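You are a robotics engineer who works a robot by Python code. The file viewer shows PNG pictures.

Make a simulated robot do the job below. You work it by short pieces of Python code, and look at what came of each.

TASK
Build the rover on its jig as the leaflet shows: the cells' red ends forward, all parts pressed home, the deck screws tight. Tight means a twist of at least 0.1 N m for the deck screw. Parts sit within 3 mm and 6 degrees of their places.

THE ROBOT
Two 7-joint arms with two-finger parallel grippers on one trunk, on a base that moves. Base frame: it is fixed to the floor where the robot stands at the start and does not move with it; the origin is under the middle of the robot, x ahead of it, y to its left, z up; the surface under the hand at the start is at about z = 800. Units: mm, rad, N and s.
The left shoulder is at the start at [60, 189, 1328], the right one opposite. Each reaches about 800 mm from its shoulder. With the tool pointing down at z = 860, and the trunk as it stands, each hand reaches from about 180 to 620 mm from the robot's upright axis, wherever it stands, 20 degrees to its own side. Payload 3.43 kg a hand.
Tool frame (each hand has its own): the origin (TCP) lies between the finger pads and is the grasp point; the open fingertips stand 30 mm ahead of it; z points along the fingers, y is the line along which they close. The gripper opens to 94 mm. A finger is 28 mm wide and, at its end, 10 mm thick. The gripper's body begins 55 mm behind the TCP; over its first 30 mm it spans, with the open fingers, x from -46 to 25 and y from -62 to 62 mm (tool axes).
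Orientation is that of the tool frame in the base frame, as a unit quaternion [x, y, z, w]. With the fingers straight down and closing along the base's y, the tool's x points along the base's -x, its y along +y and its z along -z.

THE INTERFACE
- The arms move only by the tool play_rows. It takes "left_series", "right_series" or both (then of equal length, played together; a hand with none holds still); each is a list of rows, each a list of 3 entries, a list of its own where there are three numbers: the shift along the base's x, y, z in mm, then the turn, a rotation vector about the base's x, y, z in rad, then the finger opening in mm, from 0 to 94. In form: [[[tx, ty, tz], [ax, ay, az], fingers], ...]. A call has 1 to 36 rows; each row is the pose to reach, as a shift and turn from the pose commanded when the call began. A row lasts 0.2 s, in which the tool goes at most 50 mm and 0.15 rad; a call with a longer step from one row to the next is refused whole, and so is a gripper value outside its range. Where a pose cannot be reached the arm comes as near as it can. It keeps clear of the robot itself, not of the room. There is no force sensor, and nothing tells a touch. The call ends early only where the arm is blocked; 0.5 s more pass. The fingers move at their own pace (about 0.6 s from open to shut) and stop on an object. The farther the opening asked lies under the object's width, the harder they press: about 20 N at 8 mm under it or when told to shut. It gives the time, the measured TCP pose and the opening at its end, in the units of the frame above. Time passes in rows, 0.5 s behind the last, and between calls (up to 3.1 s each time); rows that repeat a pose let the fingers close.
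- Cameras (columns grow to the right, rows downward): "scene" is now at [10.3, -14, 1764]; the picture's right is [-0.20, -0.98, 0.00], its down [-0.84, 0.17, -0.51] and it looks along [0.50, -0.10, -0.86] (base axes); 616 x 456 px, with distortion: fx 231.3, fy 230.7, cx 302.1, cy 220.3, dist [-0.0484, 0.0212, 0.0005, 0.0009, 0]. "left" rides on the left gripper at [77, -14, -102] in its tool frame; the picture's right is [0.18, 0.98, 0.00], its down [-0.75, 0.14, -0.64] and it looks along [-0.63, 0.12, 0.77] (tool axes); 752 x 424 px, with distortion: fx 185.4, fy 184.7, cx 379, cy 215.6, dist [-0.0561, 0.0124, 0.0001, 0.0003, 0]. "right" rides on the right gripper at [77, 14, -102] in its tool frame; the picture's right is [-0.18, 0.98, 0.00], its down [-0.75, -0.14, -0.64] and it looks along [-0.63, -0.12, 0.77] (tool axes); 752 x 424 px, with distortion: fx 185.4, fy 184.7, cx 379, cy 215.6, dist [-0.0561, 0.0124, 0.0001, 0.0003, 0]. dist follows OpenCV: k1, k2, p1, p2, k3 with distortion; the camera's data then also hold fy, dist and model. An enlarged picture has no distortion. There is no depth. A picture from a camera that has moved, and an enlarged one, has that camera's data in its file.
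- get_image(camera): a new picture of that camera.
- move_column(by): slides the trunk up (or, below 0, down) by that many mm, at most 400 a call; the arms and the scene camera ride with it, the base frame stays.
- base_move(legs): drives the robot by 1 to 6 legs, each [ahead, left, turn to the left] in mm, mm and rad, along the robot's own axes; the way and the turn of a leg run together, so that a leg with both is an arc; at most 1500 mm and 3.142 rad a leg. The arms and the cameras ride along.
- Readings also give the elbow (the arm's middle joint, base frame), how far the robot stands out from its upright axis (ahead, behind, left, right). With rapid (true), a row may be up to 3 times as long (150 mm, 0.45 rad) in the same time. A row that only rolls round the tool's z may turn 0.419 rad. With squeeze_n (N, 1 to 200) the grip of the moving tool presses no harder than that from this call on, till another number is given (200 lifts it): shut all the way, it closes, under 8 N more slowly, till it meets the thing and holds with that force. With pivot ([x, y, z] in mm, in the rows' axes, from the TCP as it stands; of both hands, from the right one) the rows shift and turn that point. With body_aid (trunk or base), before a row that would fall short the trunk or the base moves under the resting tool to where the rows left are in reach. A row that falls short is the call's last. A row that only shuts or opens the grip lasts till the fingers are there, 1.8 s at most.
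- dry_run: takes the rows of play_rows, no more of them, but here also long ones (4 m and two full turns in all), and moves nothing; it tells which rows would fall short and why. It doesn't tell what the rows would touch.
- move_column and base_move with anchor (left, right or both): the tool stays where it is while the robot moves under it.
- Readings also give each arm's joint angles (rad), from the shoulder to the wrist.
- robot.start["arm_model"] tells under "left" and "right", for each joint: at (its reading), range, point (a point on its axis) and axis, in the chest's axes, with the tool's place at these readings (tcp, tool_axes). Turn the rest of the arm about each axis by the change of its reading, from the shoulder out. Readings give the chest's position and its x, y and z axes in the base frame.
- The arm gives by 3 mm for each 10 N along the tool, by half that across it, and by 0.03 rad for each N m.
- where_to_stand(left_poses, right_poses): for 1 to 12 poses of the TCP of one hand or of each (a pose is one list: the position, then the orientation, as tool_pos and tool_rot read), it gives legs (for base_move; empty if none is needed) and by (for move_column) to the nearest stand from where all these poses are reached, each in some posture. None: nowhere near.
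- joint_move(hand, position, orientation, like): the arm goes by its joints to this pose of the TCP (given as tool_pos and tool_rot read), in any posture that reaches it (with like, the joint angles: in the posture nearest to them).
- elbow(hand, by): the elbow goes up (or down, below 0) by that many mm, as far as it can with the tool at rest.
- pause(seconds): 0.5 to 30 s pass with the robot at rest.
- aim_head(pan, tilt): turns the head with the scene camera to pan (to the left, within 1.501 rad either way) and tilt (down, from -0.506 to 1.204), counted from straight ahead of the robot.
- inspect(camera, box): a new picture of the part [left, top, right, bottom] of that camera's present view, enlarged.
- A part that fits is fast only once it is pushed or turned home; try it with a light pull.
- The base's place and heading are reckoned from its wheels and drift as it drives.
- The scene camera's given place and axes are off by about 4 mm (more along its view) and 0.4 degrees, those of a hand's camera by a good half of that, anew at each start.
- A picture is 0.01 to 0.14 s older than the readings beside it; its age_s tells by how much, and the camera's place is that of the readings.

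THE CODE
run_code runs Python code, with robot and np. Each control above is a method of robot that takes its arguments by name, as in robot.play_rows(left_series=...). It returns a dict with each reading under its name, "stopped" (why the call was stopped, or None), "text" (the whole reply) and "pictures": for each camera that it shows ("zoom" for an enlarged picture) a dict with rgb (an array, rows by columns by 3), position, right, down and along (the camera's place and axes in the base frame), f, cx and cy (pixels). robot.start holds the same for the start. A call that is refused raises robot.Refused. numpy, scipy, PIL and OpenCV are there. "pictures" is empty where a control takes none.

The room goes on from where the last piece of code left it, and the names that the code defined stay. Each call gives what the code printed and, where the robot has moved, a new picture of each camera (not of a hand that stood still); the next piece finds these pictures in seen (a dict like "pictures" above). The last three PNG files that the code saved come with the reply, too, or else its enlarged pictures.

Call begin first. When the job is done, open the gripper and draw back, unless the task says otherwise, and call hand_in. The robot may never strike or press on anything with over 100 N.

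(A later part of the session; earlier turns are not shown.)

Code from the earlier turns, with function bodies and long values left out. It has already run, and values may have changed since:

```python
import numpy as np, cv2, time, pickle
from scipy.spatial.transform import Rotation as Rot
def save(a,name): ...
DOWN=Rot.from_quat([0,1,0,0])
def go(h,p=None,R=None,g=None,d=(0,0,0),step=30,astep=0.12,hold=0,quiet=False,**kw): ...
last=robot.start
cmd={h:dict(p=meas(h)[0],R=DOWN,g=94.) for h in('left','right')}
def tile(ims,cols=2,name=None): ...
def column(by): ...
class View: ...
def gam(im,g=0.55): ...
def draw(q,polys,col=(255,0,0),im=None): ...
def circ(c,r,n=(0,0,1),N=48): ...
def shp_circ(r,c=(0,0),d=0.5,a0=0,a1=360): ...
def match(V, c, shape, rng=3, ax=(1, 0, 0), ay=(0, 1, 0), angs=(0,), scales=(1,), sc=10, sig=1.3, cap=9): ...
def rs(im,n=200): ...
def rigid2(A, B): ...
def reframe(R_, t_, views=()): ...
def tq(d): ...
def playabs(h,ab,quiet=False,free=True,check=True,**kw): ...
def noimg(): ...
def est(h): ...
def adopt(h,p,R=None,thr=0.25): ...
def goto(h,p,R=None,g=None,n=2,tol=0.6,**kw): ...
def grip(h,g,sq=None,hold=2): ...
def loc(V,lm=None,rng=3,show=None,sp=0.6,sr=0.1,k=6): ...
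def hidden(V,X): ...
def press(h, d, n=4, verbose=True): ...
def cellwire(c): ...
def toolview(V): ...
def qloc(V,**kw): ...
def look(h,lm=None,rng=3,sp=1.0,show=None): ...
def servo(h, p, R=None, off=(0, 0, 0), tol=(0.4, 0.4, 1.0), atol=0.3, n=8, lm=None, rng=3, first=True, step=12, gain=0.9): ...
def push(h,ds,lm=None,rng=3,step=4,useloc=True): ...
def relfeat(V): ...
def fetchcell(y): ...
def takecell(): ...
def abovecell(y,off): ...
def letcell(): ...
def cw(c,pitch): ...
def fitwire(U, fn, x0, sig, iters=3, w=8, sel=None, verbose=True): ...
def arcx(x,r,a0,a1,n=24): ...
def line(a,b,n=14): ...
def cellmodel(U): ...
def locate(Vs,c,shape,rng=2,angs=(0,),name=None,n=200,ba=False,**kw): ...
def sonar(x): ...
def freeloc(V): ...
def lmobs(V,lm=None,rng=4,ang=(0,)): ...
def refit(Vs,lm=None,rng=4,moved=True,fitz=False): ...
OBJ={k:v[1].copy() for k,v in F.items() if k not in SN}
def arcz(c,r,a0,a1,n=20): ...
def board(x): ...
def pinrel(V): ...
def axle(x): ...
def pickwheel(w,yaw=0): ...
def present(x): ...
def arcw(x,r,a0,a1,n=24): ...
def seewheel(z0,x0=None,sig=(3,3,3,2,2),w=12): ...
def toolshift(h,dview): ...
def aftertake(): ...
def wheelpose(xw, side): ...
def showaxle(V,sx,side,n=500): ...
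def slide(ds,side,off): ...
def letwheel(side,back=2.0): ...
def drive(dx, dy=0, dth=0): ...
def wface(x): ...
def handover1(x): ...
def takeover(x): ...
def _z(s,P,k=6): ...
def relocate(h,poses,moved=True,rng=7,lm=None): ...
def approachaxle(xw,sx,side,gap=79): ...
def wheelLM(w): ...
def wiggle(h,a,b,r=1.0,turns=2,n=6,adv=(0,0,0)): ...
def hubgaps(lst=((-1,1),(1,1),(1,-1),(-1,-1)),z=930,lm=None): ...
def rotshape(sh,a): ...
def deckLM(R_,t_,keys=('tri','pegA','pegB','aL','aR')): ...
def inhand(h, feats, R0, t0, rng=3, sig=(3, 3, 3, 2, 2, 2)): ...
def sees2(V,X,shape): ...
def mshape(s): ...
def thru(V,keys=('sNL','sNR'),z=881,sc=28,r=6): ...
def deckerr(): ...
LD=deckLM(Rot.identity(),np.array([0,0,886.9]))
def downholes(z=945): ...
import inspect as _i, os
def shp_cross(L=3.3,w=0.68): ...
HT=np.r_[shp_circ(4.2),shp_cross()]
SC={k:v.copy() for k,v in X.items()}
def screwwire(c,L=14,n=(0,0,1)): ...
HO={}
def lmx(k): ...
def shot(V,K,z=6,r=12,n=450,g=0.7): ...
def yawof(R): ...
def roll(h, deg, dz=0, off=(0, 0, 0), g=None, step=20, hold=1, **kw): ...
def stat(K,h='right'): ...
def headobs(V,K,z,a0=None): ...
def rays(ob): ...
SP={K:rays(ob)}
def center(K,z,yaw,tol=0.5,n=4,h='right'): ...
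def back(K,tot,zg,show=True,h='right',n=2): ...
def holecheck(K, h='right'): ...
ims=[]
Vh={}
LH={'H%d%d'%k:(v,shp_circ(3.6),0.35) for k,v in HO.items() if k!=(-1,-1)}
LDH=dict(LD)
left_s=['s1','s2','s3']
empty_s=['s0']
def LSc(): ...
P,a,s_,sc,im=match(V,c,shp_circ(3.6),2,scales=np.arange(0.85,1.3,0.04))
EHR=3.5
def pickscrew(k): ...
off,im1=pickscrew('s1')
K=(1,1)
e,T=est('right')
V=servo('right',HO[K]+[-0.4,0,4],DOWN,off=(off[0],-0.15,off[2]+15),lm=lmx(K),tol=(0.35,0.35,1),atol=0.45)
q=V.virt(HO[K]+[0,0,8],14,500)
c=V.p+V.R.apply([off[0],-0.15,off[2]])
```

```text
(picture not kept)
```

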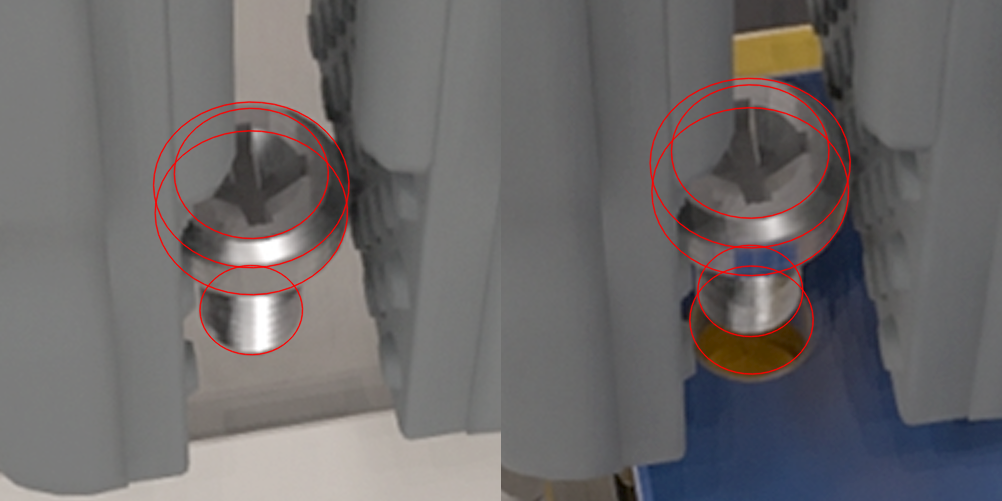

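```python
ims=[]
for d in ([0,0,-4],[0,0,-3.5],[-1.2,0.1,0],[0,0,-2.5],[0,0,-2],[0,0,-1.3]):
    V=push('right',[d],lm=lmx(K)); ims.append(shot(V,K,n=330)); print('     raw',V.p0)
    if V.p[2]-cmd['right']['p'][2]>2.0: break
tile(ims,6,'a.png')
```

```text
cmd [ 44.12  48.91 926.54] at [ 43.45  48.17 926.99] lag 0.4 side [-0.67 -0.74 -0.  ] rot [-0.08  0.01 -0.  ] gap 10.0
     raw [ 44.09  48.05 926.93]
  cmd [ 44.12  48.91 923.04] at [ 43.2   48.29 924.28] lag 1.2 side [-0.93 -0.62 -0.  ] rot [-0.03 -0.05 -0.02] gap 10.0
     raw [ 44.41  49.53 924.43]
  cmd [ 42.92  49.01 923.04] at [ 43.12  48.26 924.28] lag 0.3 side [-0.06 -0.74  1.24] rot [-0.04 -0.05 -0.48] gap 10.0
     raw [ 42.73  48.45 924.41]
  cmd [ 42.92  49.01 920.54] at [ 43.44  48.2  921.63] lag 1.1 side [ 0.51 -0.81 -0.  ] rot [-0.01  0.01 -0.5 ] gap 10.0
     raw [ 42.95  48.4  921.6 ]
  cmd [ 42.92  49.01 918.54] at [ 43.85  48.58 919.66] lag 1.1 side [ 0.93 -0.43 -0.  ] rot [ 0.1  -0.2  -0.51] gap 10.0
     raw [ 43.62  49.3  919.59]
  cmd [ 42.92  49.01 917.24] at [ 43.87  48.57 919.65] lag 2.4 side [ 0.94 -0.44 -0.  ] rot [ 0.1  -0.2  -0.51] gap 10.0
     raw [ 43.61  49.3  919.58]
at 1148 s; pictures: scene, right, n.png, a.png
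```

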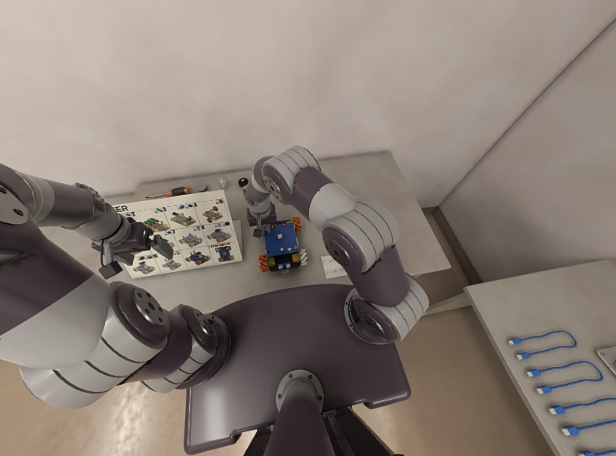

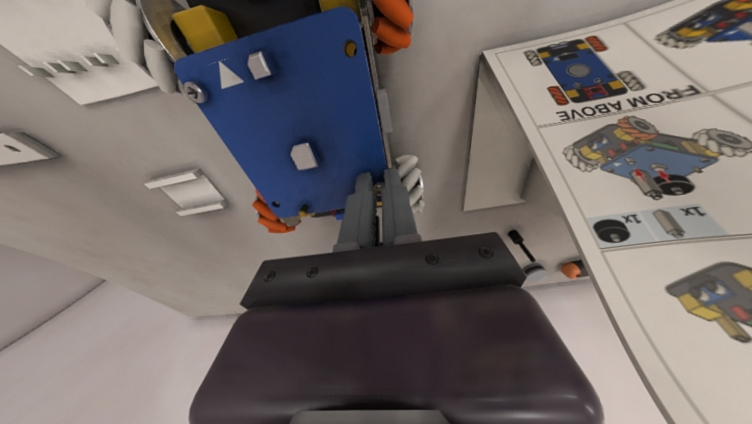

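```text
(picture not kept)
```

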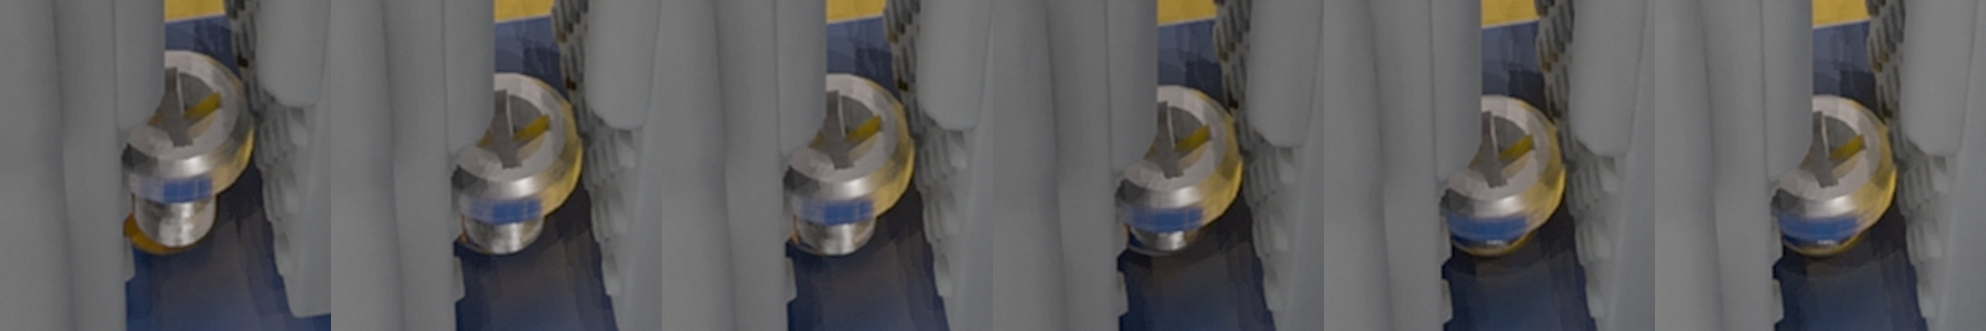

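```python
def stroke(K,y0,y1,z,press=0.8,show=True,zg=893.5,lift=10):
    h='right'
    V=center(K,z+lift,y0,tol=0.8,n=2) if lift else None
    V=center(K,z,y0)
    grip(h,0,200); go(h,d=[0,0,-press],quiet=True,free=False,check=False); V=stat(K)
    roll(h,(y1-y0)/2,dz=(y1-y0)/720,step=15); V=stat(K)
    roll(h,(y1-y0)/2,dz=(y1-y0)/720,step=15); V=stat(K)
    go(h,d=[0,0,press],quiet=True,free=False,check=False); grip(h,15)
    if lift: go(h,d=[0,0,lift],quiet=True,free=False,check=False,g=22)
    X,ims=back(K,y0-y1,zg)
    if lift: go(h,g=15,quiet=True,free=False,check=False)
    if X is not None: SP[K]=X
    return ims
go('right',d=[0.6,-0.3,0],quiet=True,free=False,check=False)
roll('right',-50,step=8,dz=-0.1); V=stat(K)
go('right',d=[0,0,1.8],quiet=True,free=False,check=False); grip('right',15); go('right',d=[0,0,10],g=22,quiet=True,free=False,check=False)
X,ims=back(K,243,894.5); SP[K]=X; go('right',g=15,quiet=True,free=False,check=False)
tile(ims,4,'a.png'); print(last['right_joint angles'])
```

```text
yaw -50.1 tcp [ 44.13  49.52 919.18] cmd-at [-0.61 -0.81 -2.04] roterr [ 0.01 -0.18 -0.26] gap 10.0 j7 1.421
right gap 14.9
  head [ 45.08  48.69 894.79] [(np.int64(40), 0.41), (np.int64(40), 0.36), (np.int64(40), 0.4)]
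[-0.536, 0.728, 0.614, 1.241, 0.01, 0.56, -2.822]
at 1158 s; pictures: scene, right, n.png, a.png
```

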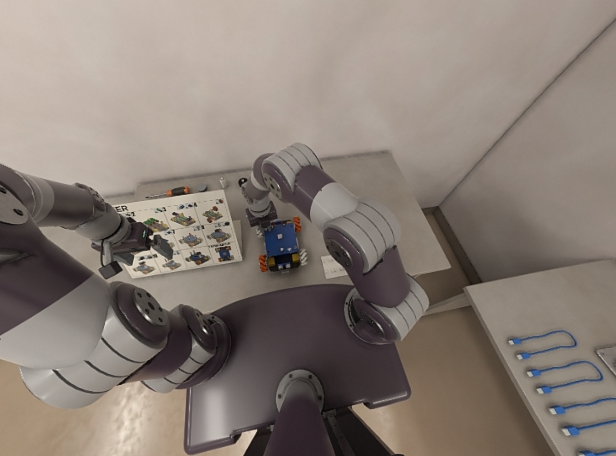

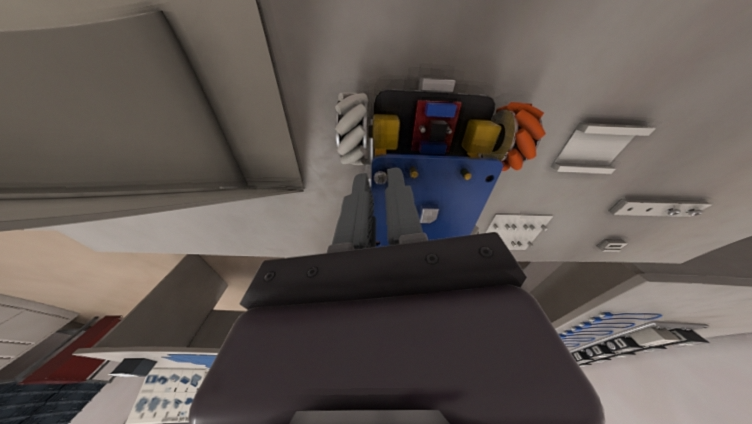

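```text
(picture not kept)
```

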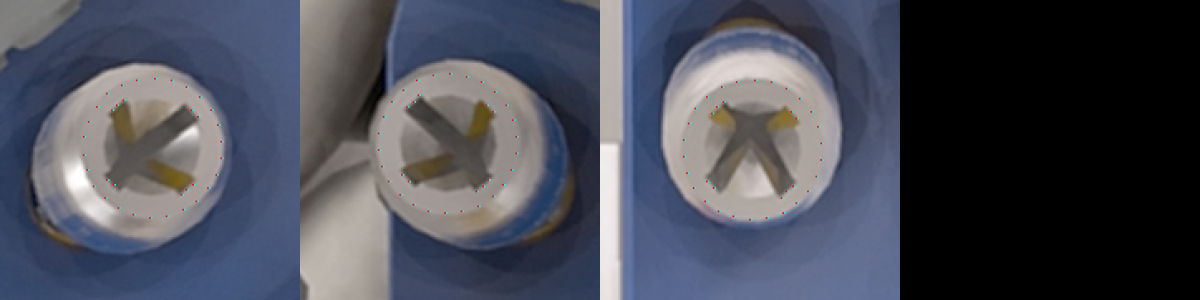

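```python
ims=stroke(K,193,-50,919.4,press=1.2,zg=894.1)
ims+=stroke(K,193,-50,919.0,press=0.8,zg=893.4)
tile(ims,6,'a.png')
```

```text
servo 1 err [-0.59  0.67 -0.2 ] rot [-0.15 -0.07  0.05] tcp [ 44.49  49.35 929.2 ]
  servo 4 err [-0.2   0.05  0.74] rot [-0.17 -0.07  0.05] tcp [ 44.88  48.74 920.14]
right gap 9.7
  yaw -167.0 tcp [ 45.51  48.75 919.66] cmd-at [-0.63 -0.01 -0.72] roterr [ 0.13 -0.08 -0.02] gap 9.7 j7 -2.826
  yaw 71.8 tcp [ 44.97  48.49 919.26] cmd-at [-0.09  0.25 -0.66] roterr [-0.39 -0.06  0.26] gap 9.7 j7 -0.682
  yaw -49.6 tcp [ 45.13  48.56 918.55] cmd-at [-0.25  0.18 -0.29] roterr [0.26 0.25 0.36] gap 9.7 j7 1.417
right gap 15.1
  head [ 45.54  48.58 893.82] [(np.int64(70), 0.42), (np.int64(5), 0.34), (np.int64(70), 0.31)]
  servo 2 err [ 0.37 -0.85  0.66] rot [0.04 0.01 0.2 ] tcp [ 45.9   47.73 929.66]
  servo 4 err [-0.4  -0.61  0.48] rot [0.01 0.13 0.27] tcp [ 45.14  47.98 919.48]
right gap 9.8
  yaw -166.7 tcp [ 44.68  48.8  919.41] cmd-at [ 0.46 -0.82 -0.73] roterr [ 0.39 -0.04  0.08] gap 9.8 j7 -2.84
  yaw 72.3 tcp [ 44.52  49.49 918.77] cmd-at [ 0.62 -1.51 -0.43] roterr [-0.44  0.24  0.53] gap 9.8 j7 -0.693
  yaw -49.8 tcp [ 44.99  48.29 918.  ] cmd-at [ 0.15 -0.31  0.  ] roterr [ 0.12  0.71 -0.06] gap 9.8 j7 1.412
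right gap 14.7
  head [ 44.1  49.4 892.8] [(np.int64(5), 0.4), (np.int64(10), 0.33), (np.int64(5), 0.32)]
at 1201 s; pictures: scene, right, n.png, a.png
```

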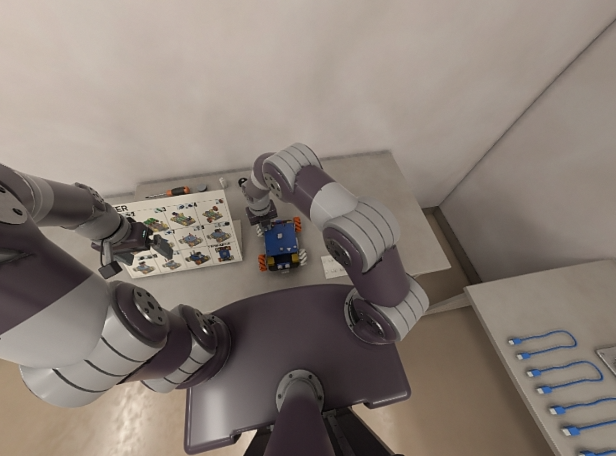

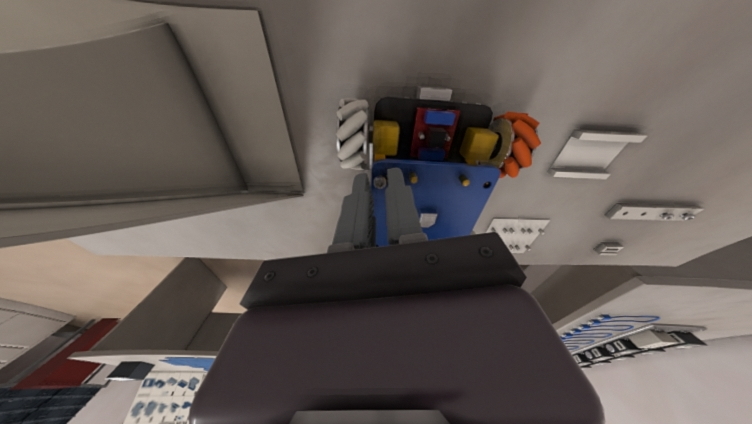

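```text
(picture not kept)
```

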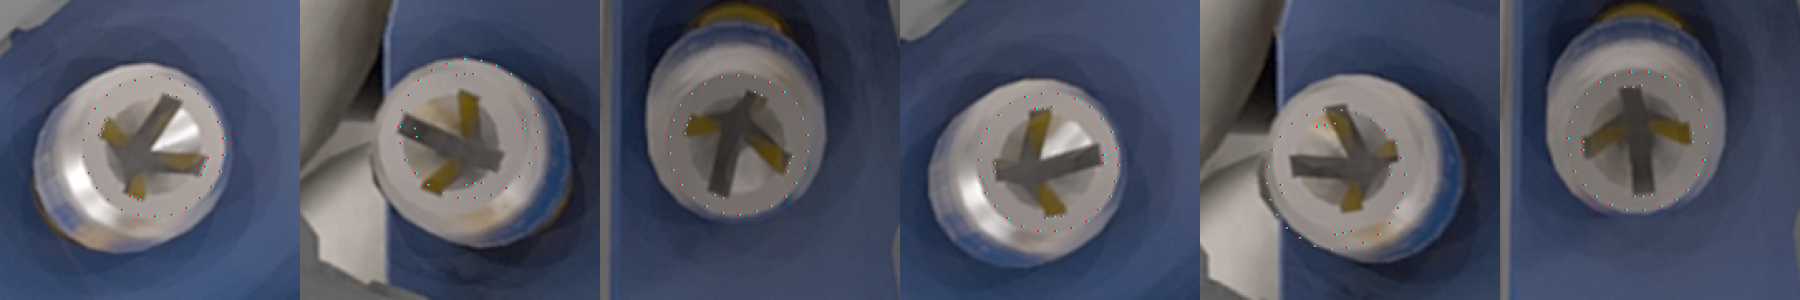

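```python
def shp_cross2(L=3.3,w=0.68):
    o=[]
    for a in range(4):
        Rm=Rot.from_euler('z',90*a,degrees=True).as_matrix()[:2,:2]
        for t in np.linspace(-w+0.15,w-0.15,9): o.append(np.r_[Rm@[L,t],Rm@[1,0]])
        for sg in (1,-1):
            for t in (2.9,3.0,3.1): o.append(np.r_[Rm@[t,sg*w],Rm@[0,sg]])
    return np.array(o)
HT2=np.r_[shp_circ(4.2,d=0.8),shp_cross2()]
def headobs(V,K,z,a0=None,rng=2.2):
    c=HO[K].copy(); c[2]=z; V.cover([c],6,90)
    P,a,s_,sc,im=match(V,c,HT2,rng,angs=np.arange(0,90,6.))
    P,a,s_,sc,im=match(V,P,HT2,0.6,angs=a+np.arange(-4,4.1,1))
    return P,float(a%90),sc,im
LDH.pop('H11')
go('right',d=[0,0,28],free=False,quiet=True)
roll('right',-193,step=23)
ims=[];Vh={}
for k in [(-1,1),(1,-1)]:
    Vh[k],im=holecheck(k); ims.append(im)
    for kk in [(-1,-1),(1,1)]:
        if not hidden(Vh[k],HO[kk]): P,a,sc,im=headobs(Vh[k],kk,893.5); print(kk,P,a,sc); ims.append(rs(im,360))
tile(ims,6,'a.png')
```

```text
(-1, 1) cam off [  0.27  -1.49 164.75] hole [-44.64  48.72 886.9 ] 0.52
(-1, -1) [-45.83 -48.36 893.5 ] 85.0 0.4648883044719696
(1, -1) cam off [  2.55   0.27 164.73] hole [ 44.52 -48.86 886.9 ] 0.59
(-1, -1) [-41.81 -46.19 893.5 ] 86.0 0.0
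(1, 1) [ 44.96  49.18 893.5 ] 8.0 0.5475994348526001
at 1208 s; pictures: scene, right, n.png
```

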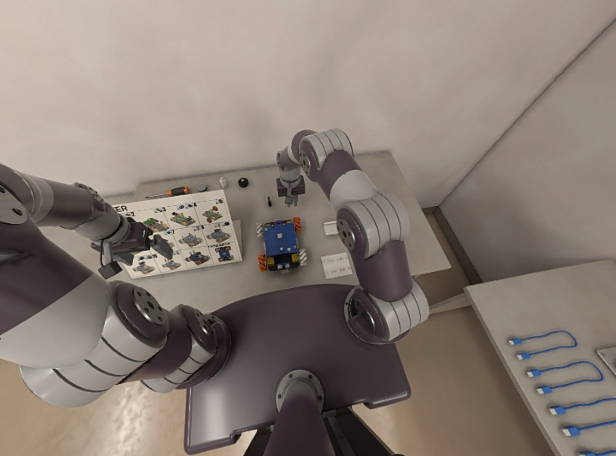

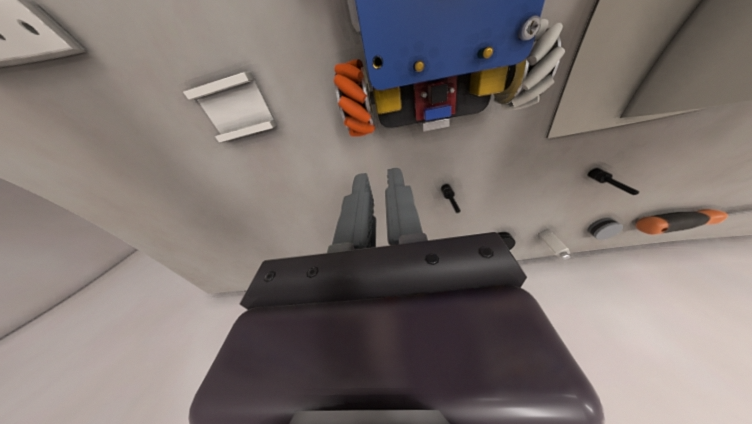

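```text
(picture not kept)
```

```python
tile([ims[0],ims[1],ims[2],ims[4]],4,'a.png'); os.remove('n.png')
```

```text
at 1208 s; pictures: a.png
```

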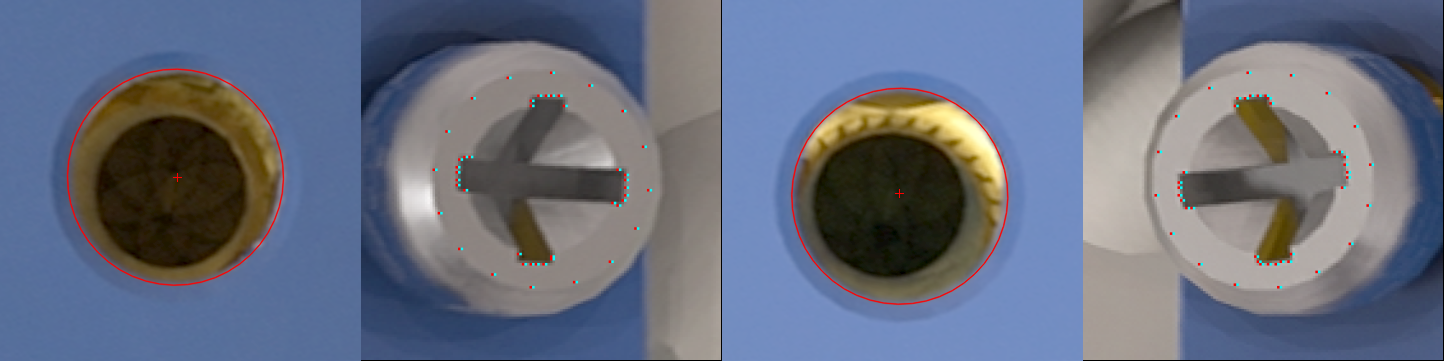

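```python
def fetch(k,K,bo):
    e,T=est('right'); adopt('right',e,T)
    go('right',p=[-10,-200,960],R=DOWN,g=24,free=False,quiet=True)
    go('right',p=OBJ[k]+[0,0,55],free=False,quiet=True)
    off,im1=pickscrew(k)
    e,T=est('right'); adopt('right',e,T)
    go('right',p=[-30,-200,975],R=DOWN,free=False,quiet=True)
    go('right',p=HO[K]+[0,0,70],R=DOWN,free=False)
    V=servo('right',HO[K]+[bo[0]*0.5+0.4,bo[1]*0.5,4],DOWN,off=(off[0],-0.15,off[2]+15),lm=lmx(K),tol=(0.35,0.35,1),atol=0.45)
    V.zoom(HO[K],6); q=V.virt(HO[K]+[0,0,8],14,500); c=V.p+V.R.apply([off[0],-0.15,off[2]])
    tile([im1,draw(q,screwwire(c,11)+[circ(HO[K],3.6)],im=gam(q,0.7))],2,'a.png'); print(last['right_joint angles'])
    return off
K=(-1,1); off=fetch('s2',K,(-0.55,0.25))
```

```text
servo 2 err [ 0.13 -0.33 -0.05] rot [-0.21 -0.22  0.03] tcp [ -39.04 -425.32  857.81] loc {'s2': 0.33, 's3': 0.21, 'es0': 0.59, 'es1': 0.57} gap 24.0
servo 2 err [-0.1  -0.14 -0.47] rot [-0.18 -0.08  0.08] tcp [ -39.26 -425.14  841.99] loc {'s2': 0.36, 'es0': 0.59, 'es1': 0.48} gap 24.0
right gap 9.9
off [-0.19  0.44 24.07]
gap 9.9
right meas [-45.39  48.52 958.66] err [-0.64 -0.03  1.76] roterr(deg) [-0.1   0.13 -0.2 ] gap 9.9 stopped None t 1230.1
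servo 4 err [-0.13 -0.1   0.61] rot [0.26 0.24 0.03] tcp [-44.77  48.54 930.58] loc {'tri': 0.63, 'pegA': 0.24, 'pegB': 0.58} gap 9.9
[-0.658, 0.494, 0.782, 1.485, 0.017, 0.379, 0.658]
at 1236 s; pictures: scene, right, n.png, a.png
```

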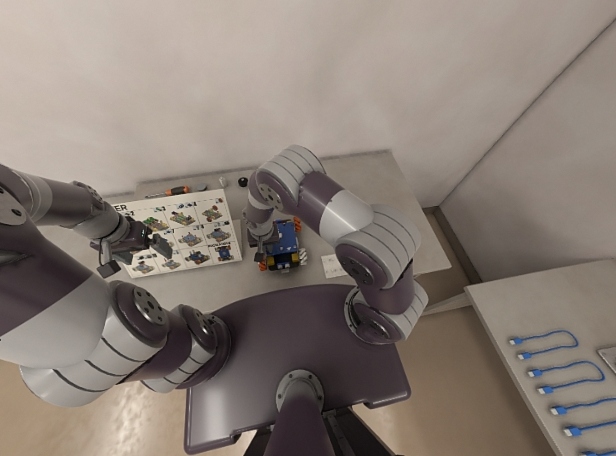

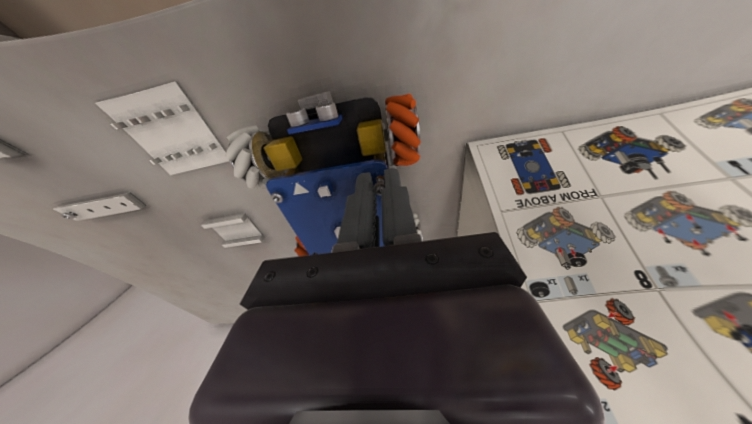

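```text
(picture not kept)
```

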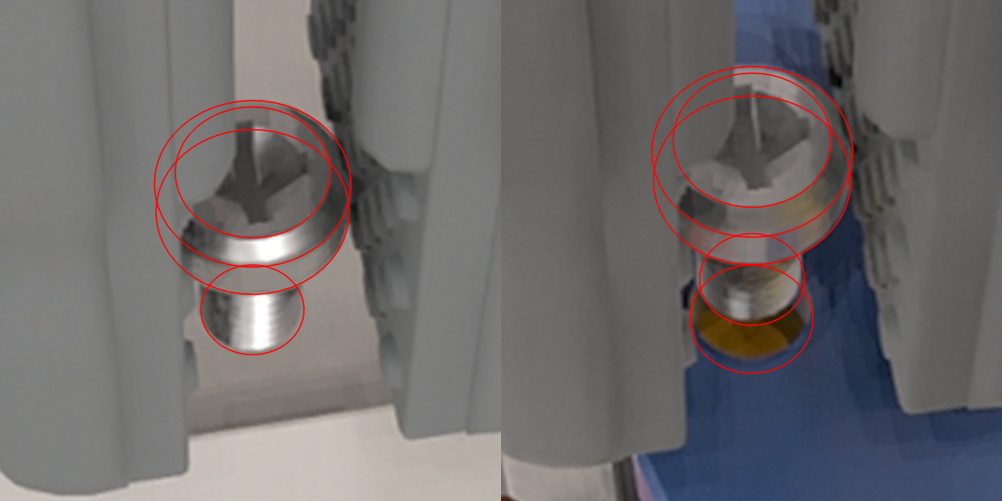

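```python
def lmh(K):
    d=lmx(K); d['own']=(HO[K],shp_circ(3.6,a0=110,a1=250,d=0.3),0.3); return d
_hidden=hidden
def hidden(V,X):
    return _hidden(V,X)
V=View('right'); print(lmobs(V,lmh(K),3))
refit([V],lm=lmh(K),rng=3)
V=servo('right',HO[K]+[0.2,0.1,4],DOWN,off=(off[0],-0.15,off[2]+15),lm=lmh(K),tol=(0.35,0.35,1),atol=0.45,first=False)
V.zoom(HO[K],6); q=V.virt(HO[K]+[0,0,8],14,500); c=V.p+V.R.apply([off[0],-0.15,off[2]])
save(draw(q,screwwire(c,11)+[circ(HO[K],3.6)],im=gam(q,0.7)),'a.png')
```

```text
{'tri': array([-47.19, -24.89, 887.45]), 'pegB': array([-46.66,   0.91, 897.84]), 'own': array([-42.97,  49.67, 886.9 ])}
refit yaw -0.98 t [0.85 0.35 0.  ] res [0.05 0.08 0.03] [['tri', 'pegB', 'own']]
servo 3 err [0.32 0.06 0.73] rot [ 0.07 -0.06  0.06] tcp [-44.46  48.81 930.69] loc {'tri': 0.66, 'pegB': 0.62, 'own': 0.47} gap 9.9
at 1240 s; pictures: scene, n.png, a.png
```

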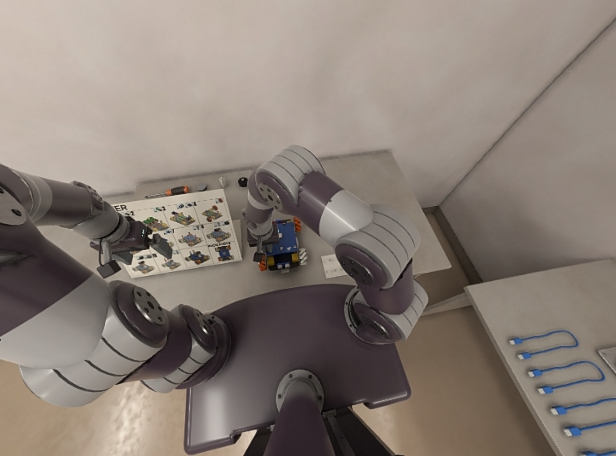

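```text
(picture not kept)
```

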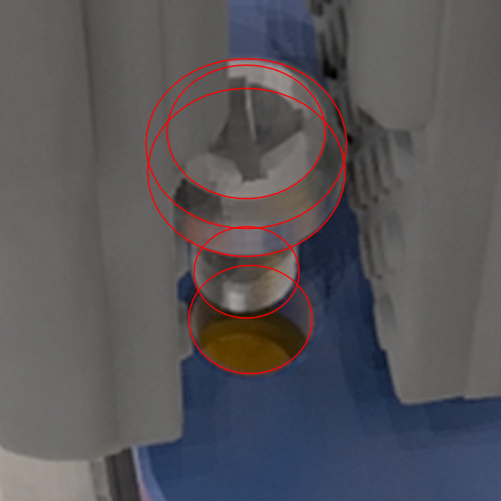

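```python
def lower(K,off,steps=([0,0,-4.5],[0,0,-3.5],[0,0,-2.5],[0,0,-2],[0,0,-1.3],[0,0,-1.0])):
    ims=[]
    for d in steps:
        V=push('right',[d],lm=lmx(K)); ims.append(shot(V,K,n=320))
        if V.p[2]-cmd['right']['p'][2]>1.9: break
    print('head top',V.p[2]-off[2]); tile(ims,6,'a.png'); return V
V=lower(K,off)
```

```text
cmd [-44.46  48.81 926.19] at [-45.18  48.82 927.76] lag 1.6 side [-0.72  0.01 -0.  ] rot [-0.02  0.03 -0.03] gap 9.9
  cmd [-44.46  48.81 922.69] at [-45.19  49.66 923.93] lag 1.2 side [-0.73  0.85 -0.  ] rot [ 0.07 -0.   -0.07] gap 9.9
  cmd [-44.46  48.81 920.19] at [-45.74  49.73 921.01] lag 0.8 side [-1.28  0.92 -0.  ] rot [-0.04  0.06  0.03] gap 9.9
  cmd [-44.46  48.81 918.19] at [-45.76  49.31 919.09] lag 0.9 side [-1.3  0.5 -0. ] rot [-0.06  0.12 -0.05] gap 9.9
  cmd [-44.46  48.81 916.89] at [-45.7   49.34 919.06] lag 2.2 side [-1.24  0.53 -0.  ] rot [-0.12  0.17 -0.06] gap 9.9
head top 894.988124683977
at 1245 s; pictures: scene, right, n.png, a.png
```

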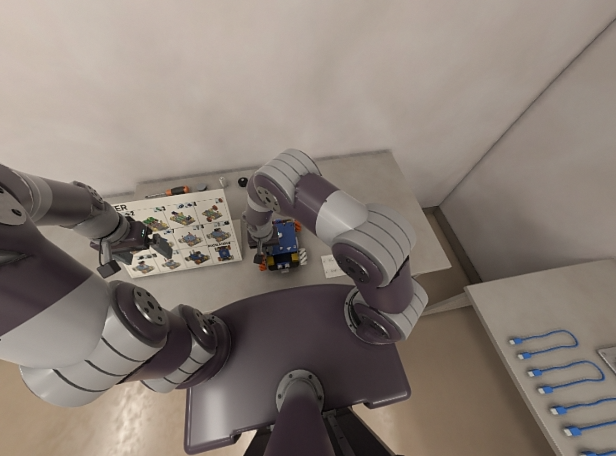

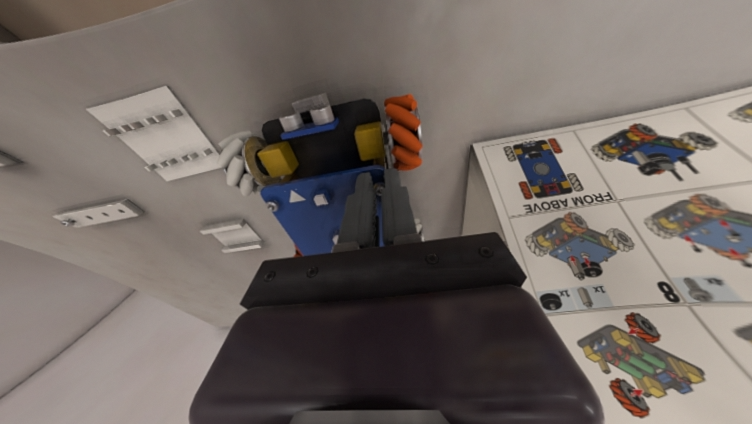

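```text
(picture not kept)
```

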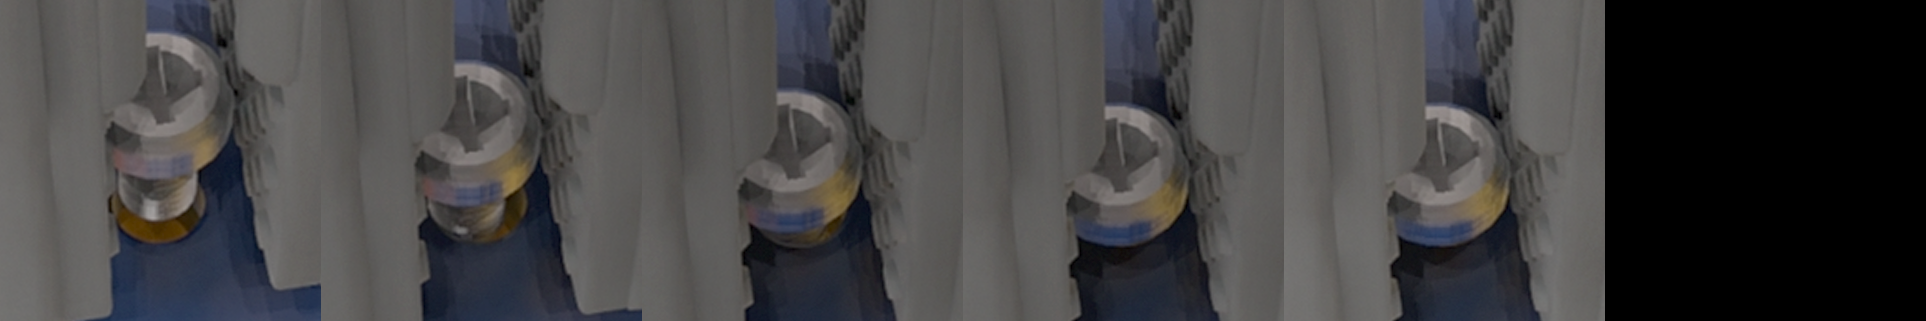

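```python
def start(K,y1,y0):
    V=View('right'); qloc(V,lm=lmx(K)); d=(V.p-cmd['right']['p'])*[0.5,0.5,0]
    go('right',d=d,quiet=True,free=False,check=False)
    roll('right',y1,step=8,dz=y1/360); V=stat(K)
    go('right',d=[0,0,1.8],quiet=True,free=False,check=False); grip('right',15); go('right',d=[0,0,10],g=22,quiet=True,free=False,check=False)
    X,ims=back(K,y0-y1,894.5); SP[K]=X; go('right',g=15,quiet=True,free=False,check=False)
    return ims
ims=start(K,-122,198)
ims+=stroke(K,198,-122,919.2,press=1.0,zg=893.7)
tile(ims,6,'a.png')
```

```text
yaw -122.0 tcp [-45.47  49.48 918.4 ] cmd-at [ 0.4  -0.41 -1.84] roterr [ 0.04 -0.3  -0.09] gap 9.9 j7 2.827
right gap 14.8
  head [-45.49  49.27 894.47] [(60.0, 0.49), (60.0, 0.56), (60.0, 0.41)]
  servo 2 err [0.73 0.16 0.36] rot [-0.52  0.03 -0.11] tcp [-44.76  49.42 929.56]
  servo 4 err [0.3  0.24 0.46] rot [ 0.3  -0.04 -0.09] tcp [-45.19  49.51 919.66]
right gap 9.8
  yaw -162.0 tcp [-45.22  49.27 919.67] cmd-at [ 0.03  0.24 -1.01] roterr [-0.06  0.03  0.04] gap 9.8 j7 -2.773
  yaw 38.1 tcp [-45.36  49.16 918.91] cmd-at [ 0.17  0.35 -0.69] roterr [-0.24  0.44  0.19] gap 9.8 j7 0.016
  yaw -121.7 tcp [-45.42  49.38 918.67] cmd-at [ 0.23  0.13 -0.9 ] roterr [-0.14  0.    0.38] gap 9.8 j7 2.81
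right gap 14.7
  head [-45.51  49.31 893.66] [(14.0, 0.49), (14.0, 0.55), (14.0, 0.43)]
at 1281 s; pictures: scene, right, n.png, a.png
```

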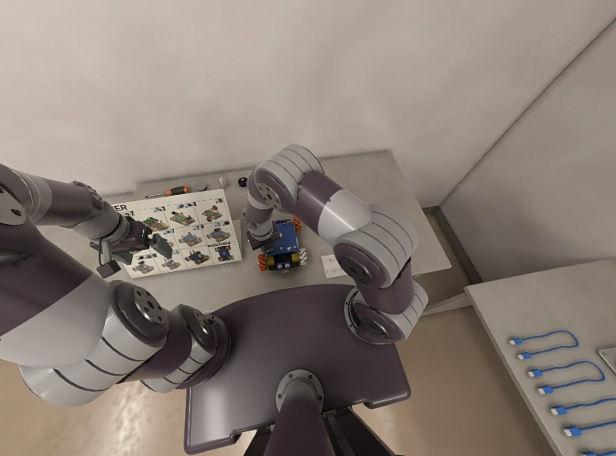

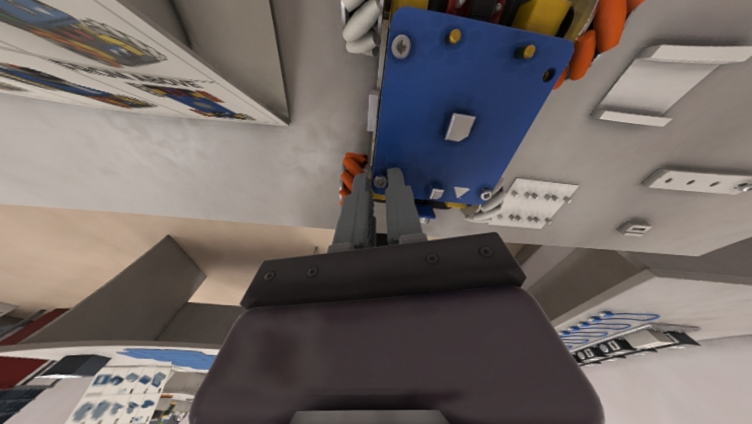

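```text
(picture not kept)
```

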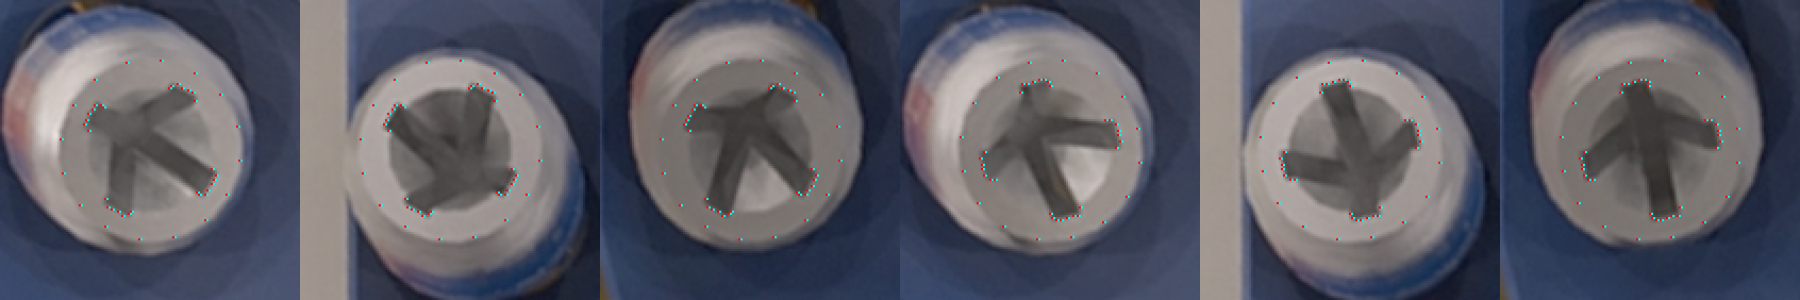

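```python
LDH.pop('H-11')
go('right',d=[0,0,28],free=False,quiet=True)
roll('right',-198,step=23)
K=(1,-1)
Vk,im=holecheck(K); save(im,'b.png')
refit([Vk],lm=LDH,rng=3)
off=fetch('s3',K,(-0.5,0.3))
```

```text
(1, -1) cam off [  1.24  -2.92 162.4 ] hole [ 45.17 -49.   886.9 ] 0.6
refit yaw 0.1 t [ 0.07 -0.48  0.  ] res [0.03 0.05 0.03] [['aL', 'aR', 'H1-1']]
servo 3 err [-0.06  0.05  0.11] rot [-0.   -0.02 -0.21] tcp [ -33.05 -457.24  858.02] loc {'s3': 0.33, 'es0': 0.6, 'es1': 0.59, 'es2': 0.55} gap 23.9
servo 6 err [ 0.15  0.15 -0.1 ] rot [-0.01  0.01  0.23] tcp [ -32.84 -457.13  842.42] loc {'s3': 0.4, 'es0': 0.6, 'es1': 0.6, 'es2': 0.49} gap 23.9
right gap 10.0
off [ 0.11  0.14 24.34]
gap 10.0
right meas [ 41.3  -50.79 955.36] err [-3.75 -1.84 -1.54] roterr(deg) [-0.23  0.02 -0.12] gap 10.0 stopped None t 1313.1
servo 0 err [-0.32 -0.13  0.08] rot [-0.2  -0.05  0.05] tcp [ 44.96 -48.64 930.32] loc {'tri': 0.7, 'pegA': 0.66, 'aL': 0.49, 'aR': 0.51} gap 10.0
[-0.326, 0.593, 0.695, 1.4, -0.009, 0.454, 0.365]
at 1315 s; pictures: scene, right, b.png, n.png, a.png
```

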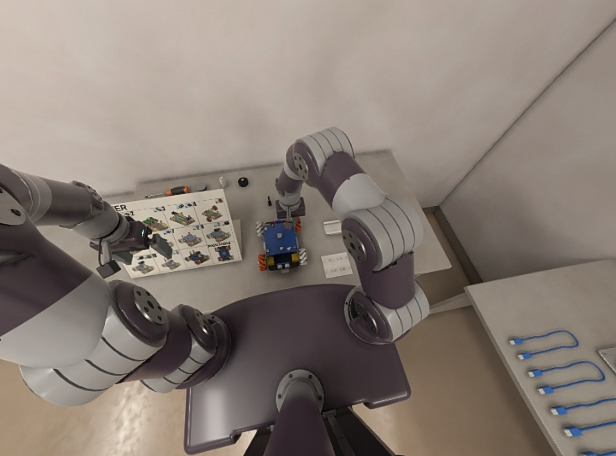

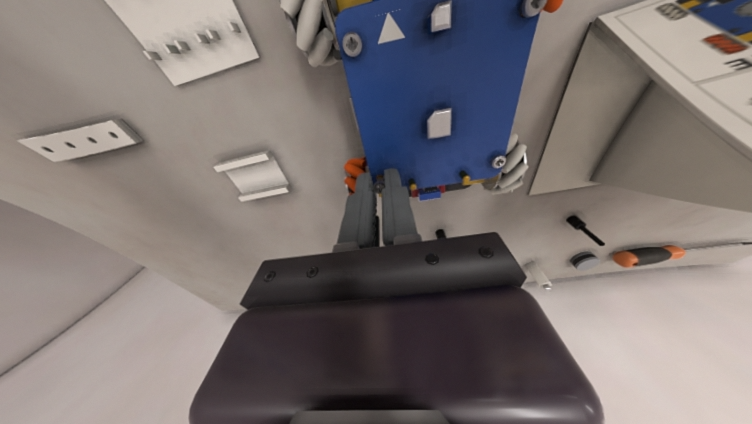

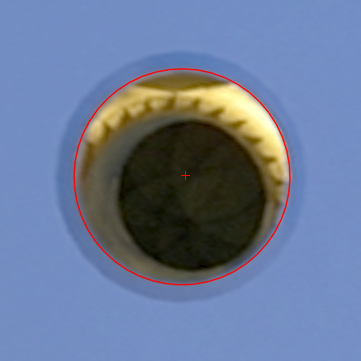

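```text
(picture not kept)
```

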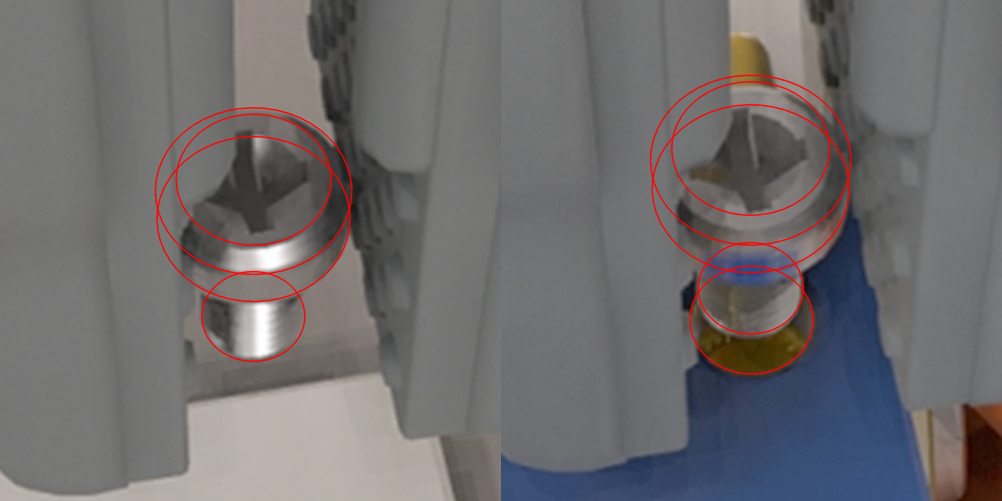

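```python
V=lower(K,off)
```

```text
cmd [ 44.96 -48.64 925.82] at [ 45.06 -49.26 926.18] lag 0.4 side [ 0.1  -0.62 -0.  ] rot [ 0.01 -0.05 -0.01] gap 10.0
  cmd [ 44.96 -48.64 922.32] at [ 44.87 -49.4  923.37] lag 1.1 side [-0.09 -0.76 -0.  ] rot [0.07 0.03 0.03] gap 10.0
  cmd [ 44.96 -48.64 919.82] at [ 44.78 -48.48 920.88] lag 1.1 side [-0.18  0.16 -0.  ] rot [0.16 0.15 0.15] gap 10.0
  cmd [ 44.96 -48.64 917.82] at [ 44.75 -48.48 920.82] lag 3.0 side [-0.2   0.16 -0.  ] rot [0.18 0.1  0.14] gap 10.0
head top 896.478468454948
at 1319 s; pictures: scene, right, n.png, a.png
```

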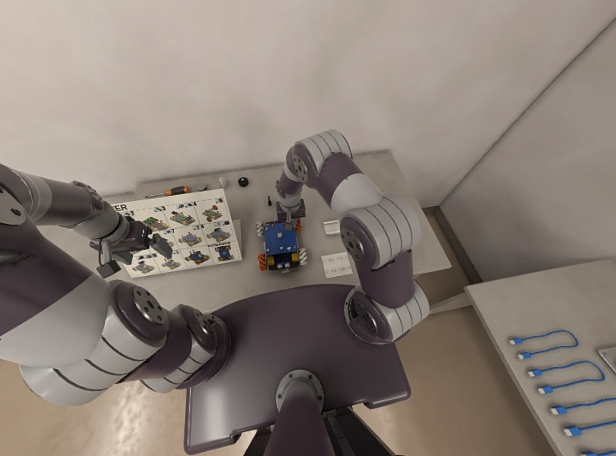

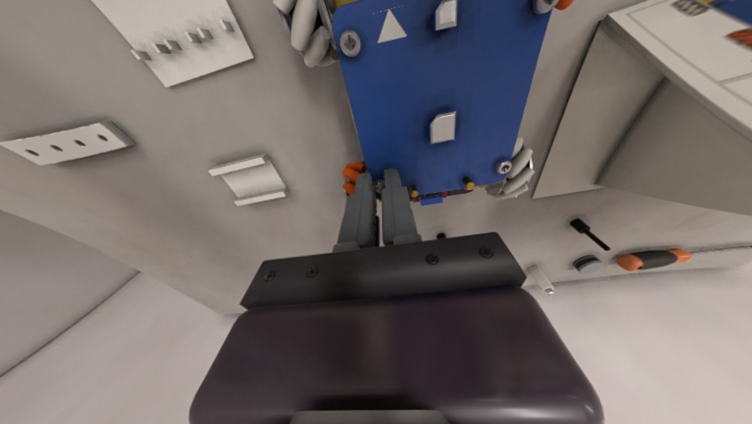

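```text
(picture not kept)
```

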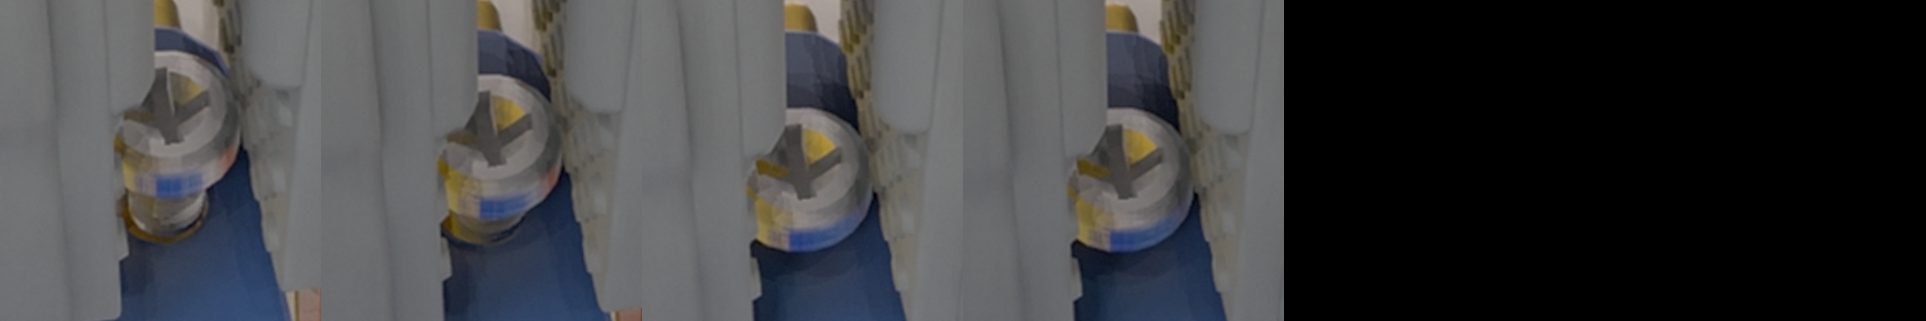

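```python
go('right',d=[0,0,0.8],quiet=True,free=False,check=False)
ims=start(K,-138,183)
ims+=stroke(K,183,-138,919.2,press=1.0,zg=893.7)
tile(ims,6,'a.png')
```

```text
yaw -137.9 tcp [ 43.58 -49.04 920.28] cmd-at [ 1.3   0.48 -2.05] roterr [-0.03  0.35  0.02] gap 10.0 j7 2.768
right gap 15.1
  head [ 43.89 -48.57 894.46] [(45.0, 0.45), (43.0, 0.5), (43.0, 0.59)]
  servo 2 err [-0.06 -0.44  0.56] rot [ 0.07  0.1  -0.17] tcp [ 43.83 -49.01 929.76]
  servo 3 err [-0.35 -0.06 -0.18] rot [ 0.03  0.3  -0.14] tcp [ 43.54 -48.63 919.02]
right gap 10.1
  yaw -177.1 tcp [ 43.77 -48.65 919.28] cmd-at [-0.23  0.02 -1.26] roterr [-0.09 -0.44  0.04] gap 10.1 j7 -2.836
  yaw 22.4 tcp [ 44.27 -48.58 918.59] cmd-at [-0.73 -0.05 -1.01] roterr [ 0.01  0.42 -0.  ] gap 10.1 j7 -0.044
  yaw -138.1 tcp [ 43.79 -48.9  918.21] cmd-at [-0.25  0.26 -1.07] roterr [ 0.27 -0.43  0.08] gap 10.1 j7 2.749
right gap 15.1
  head [ 43.96 -48.54 893.6 ] [(86.0, 0.51), (86.0, 0.49), (86.0, 0.54)]
at 1355 s; pictures: scene, right, n.png, a.png
```

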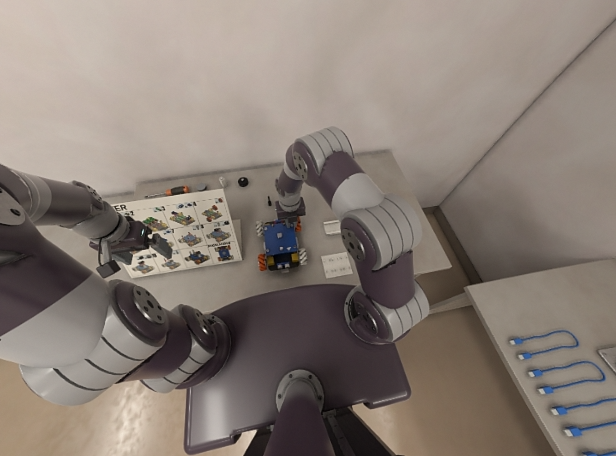

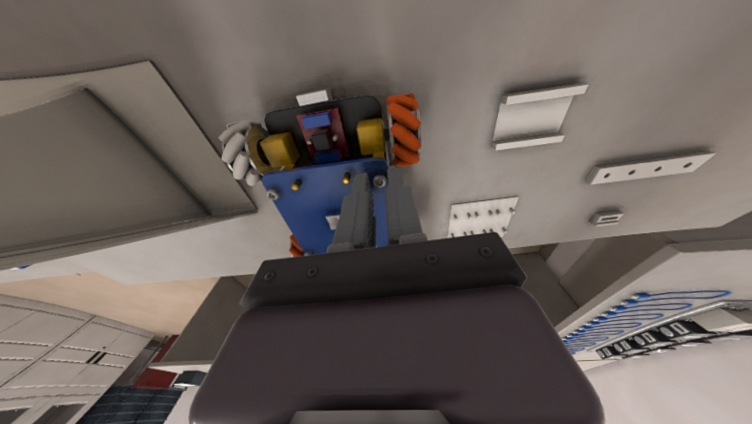

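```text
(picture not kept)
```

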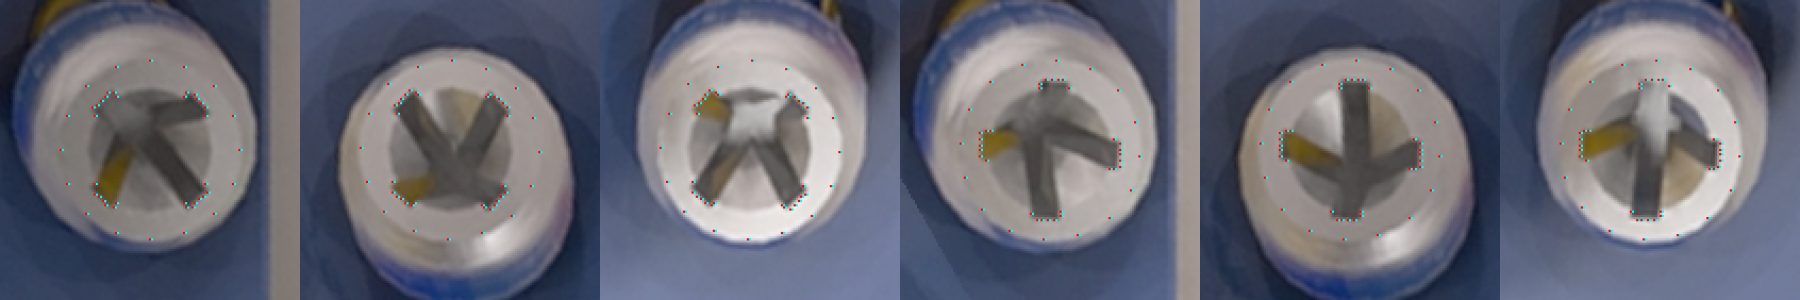

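```python
LDH.pop('H1-1')
ims=stroke(K,183,-138,918.7,press=0.5,zg=892.7)
ims+=stroke(K,183,-138,918.4,press=0.3,zg=891.8)
tile(ims,6,'a.png')
```

```text
servo 0 err [-0.41 -0.09 -0.2 ] rot [-0.44  0.08  0.16] tcp [ 43.54 -48.62 928.5 ]
  servo 3 err [ 0.02 -0.1   0.46] rot [-0.37  0.1   0.15] tcp [ 43.98 -48.64 919.16]
right gap 9.5
  yaw -176.9 tcp [ 43.38 -48.4  919.28] cmd-at [ 0.6  -0.23 -0.62] roterr [ 0.03 -0.   -0.01] gap 9.5 j7 -2.827
  yaw 22.3 tcp [ 44.37 -47.92 918.8 ] cmd-at [-0.39 -0.72 -0.59] roterr [-0.34 -0.27 -0.34] gap 9.8 j7 -0.002
  yaw -138.0 tcp [ 43.75 -48.83 918.28] cmd-at [ 0.22  0.19 -0.52] roterr [ 0.14  0.33 -0.2 ] gap 9.9 j7 2.766
right gap 14.8
  head [ 44.42 -49.15 892.17] [(30.0, 0.51), (30.0, 0.52), (30.0, 0.62)]
  servo 2 err [-0.56  0.16 -0.02] rot [0.21 0.06 0.04] tcp [ 43.86 -49.   928.38]
  servo 3 err [ 0.38  0.31 -0.06] rot [ 0.08 -0.02  0.06] tcp [ 44.8  -48.84 918.34]
right gap 9.8
  yaw -177.2 tcp [ 44.51 -49.97 918.26] cmd-at [ 0.29  1.13 -0.22] roterr [-0.09 -0.01 -0.26] gap 9.8 j7 -2.845
  yaw 22.2 tcp [ 45.25 -49.74 917.77] cmd-at [-0.45  0.9  -0.17] roterr [ 0.14  0.15 -0.34] gap 9.9 j7 -0.051
  yaw -138.0 tcp [ 44.38 -50.26 917.38] cmd-at [ 0.42  1.42 -0.23] roterr [-0.21  0.17 -0.07] gap 9.9 j7 2.756
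right gap 14.5
  head [ 44.57 -49.77 890.96] [(64.0, 0.52), (65.0, 0.53), (65.0, 0.58)]
at 1397 s; pictures: scene, n.png, a.png
```

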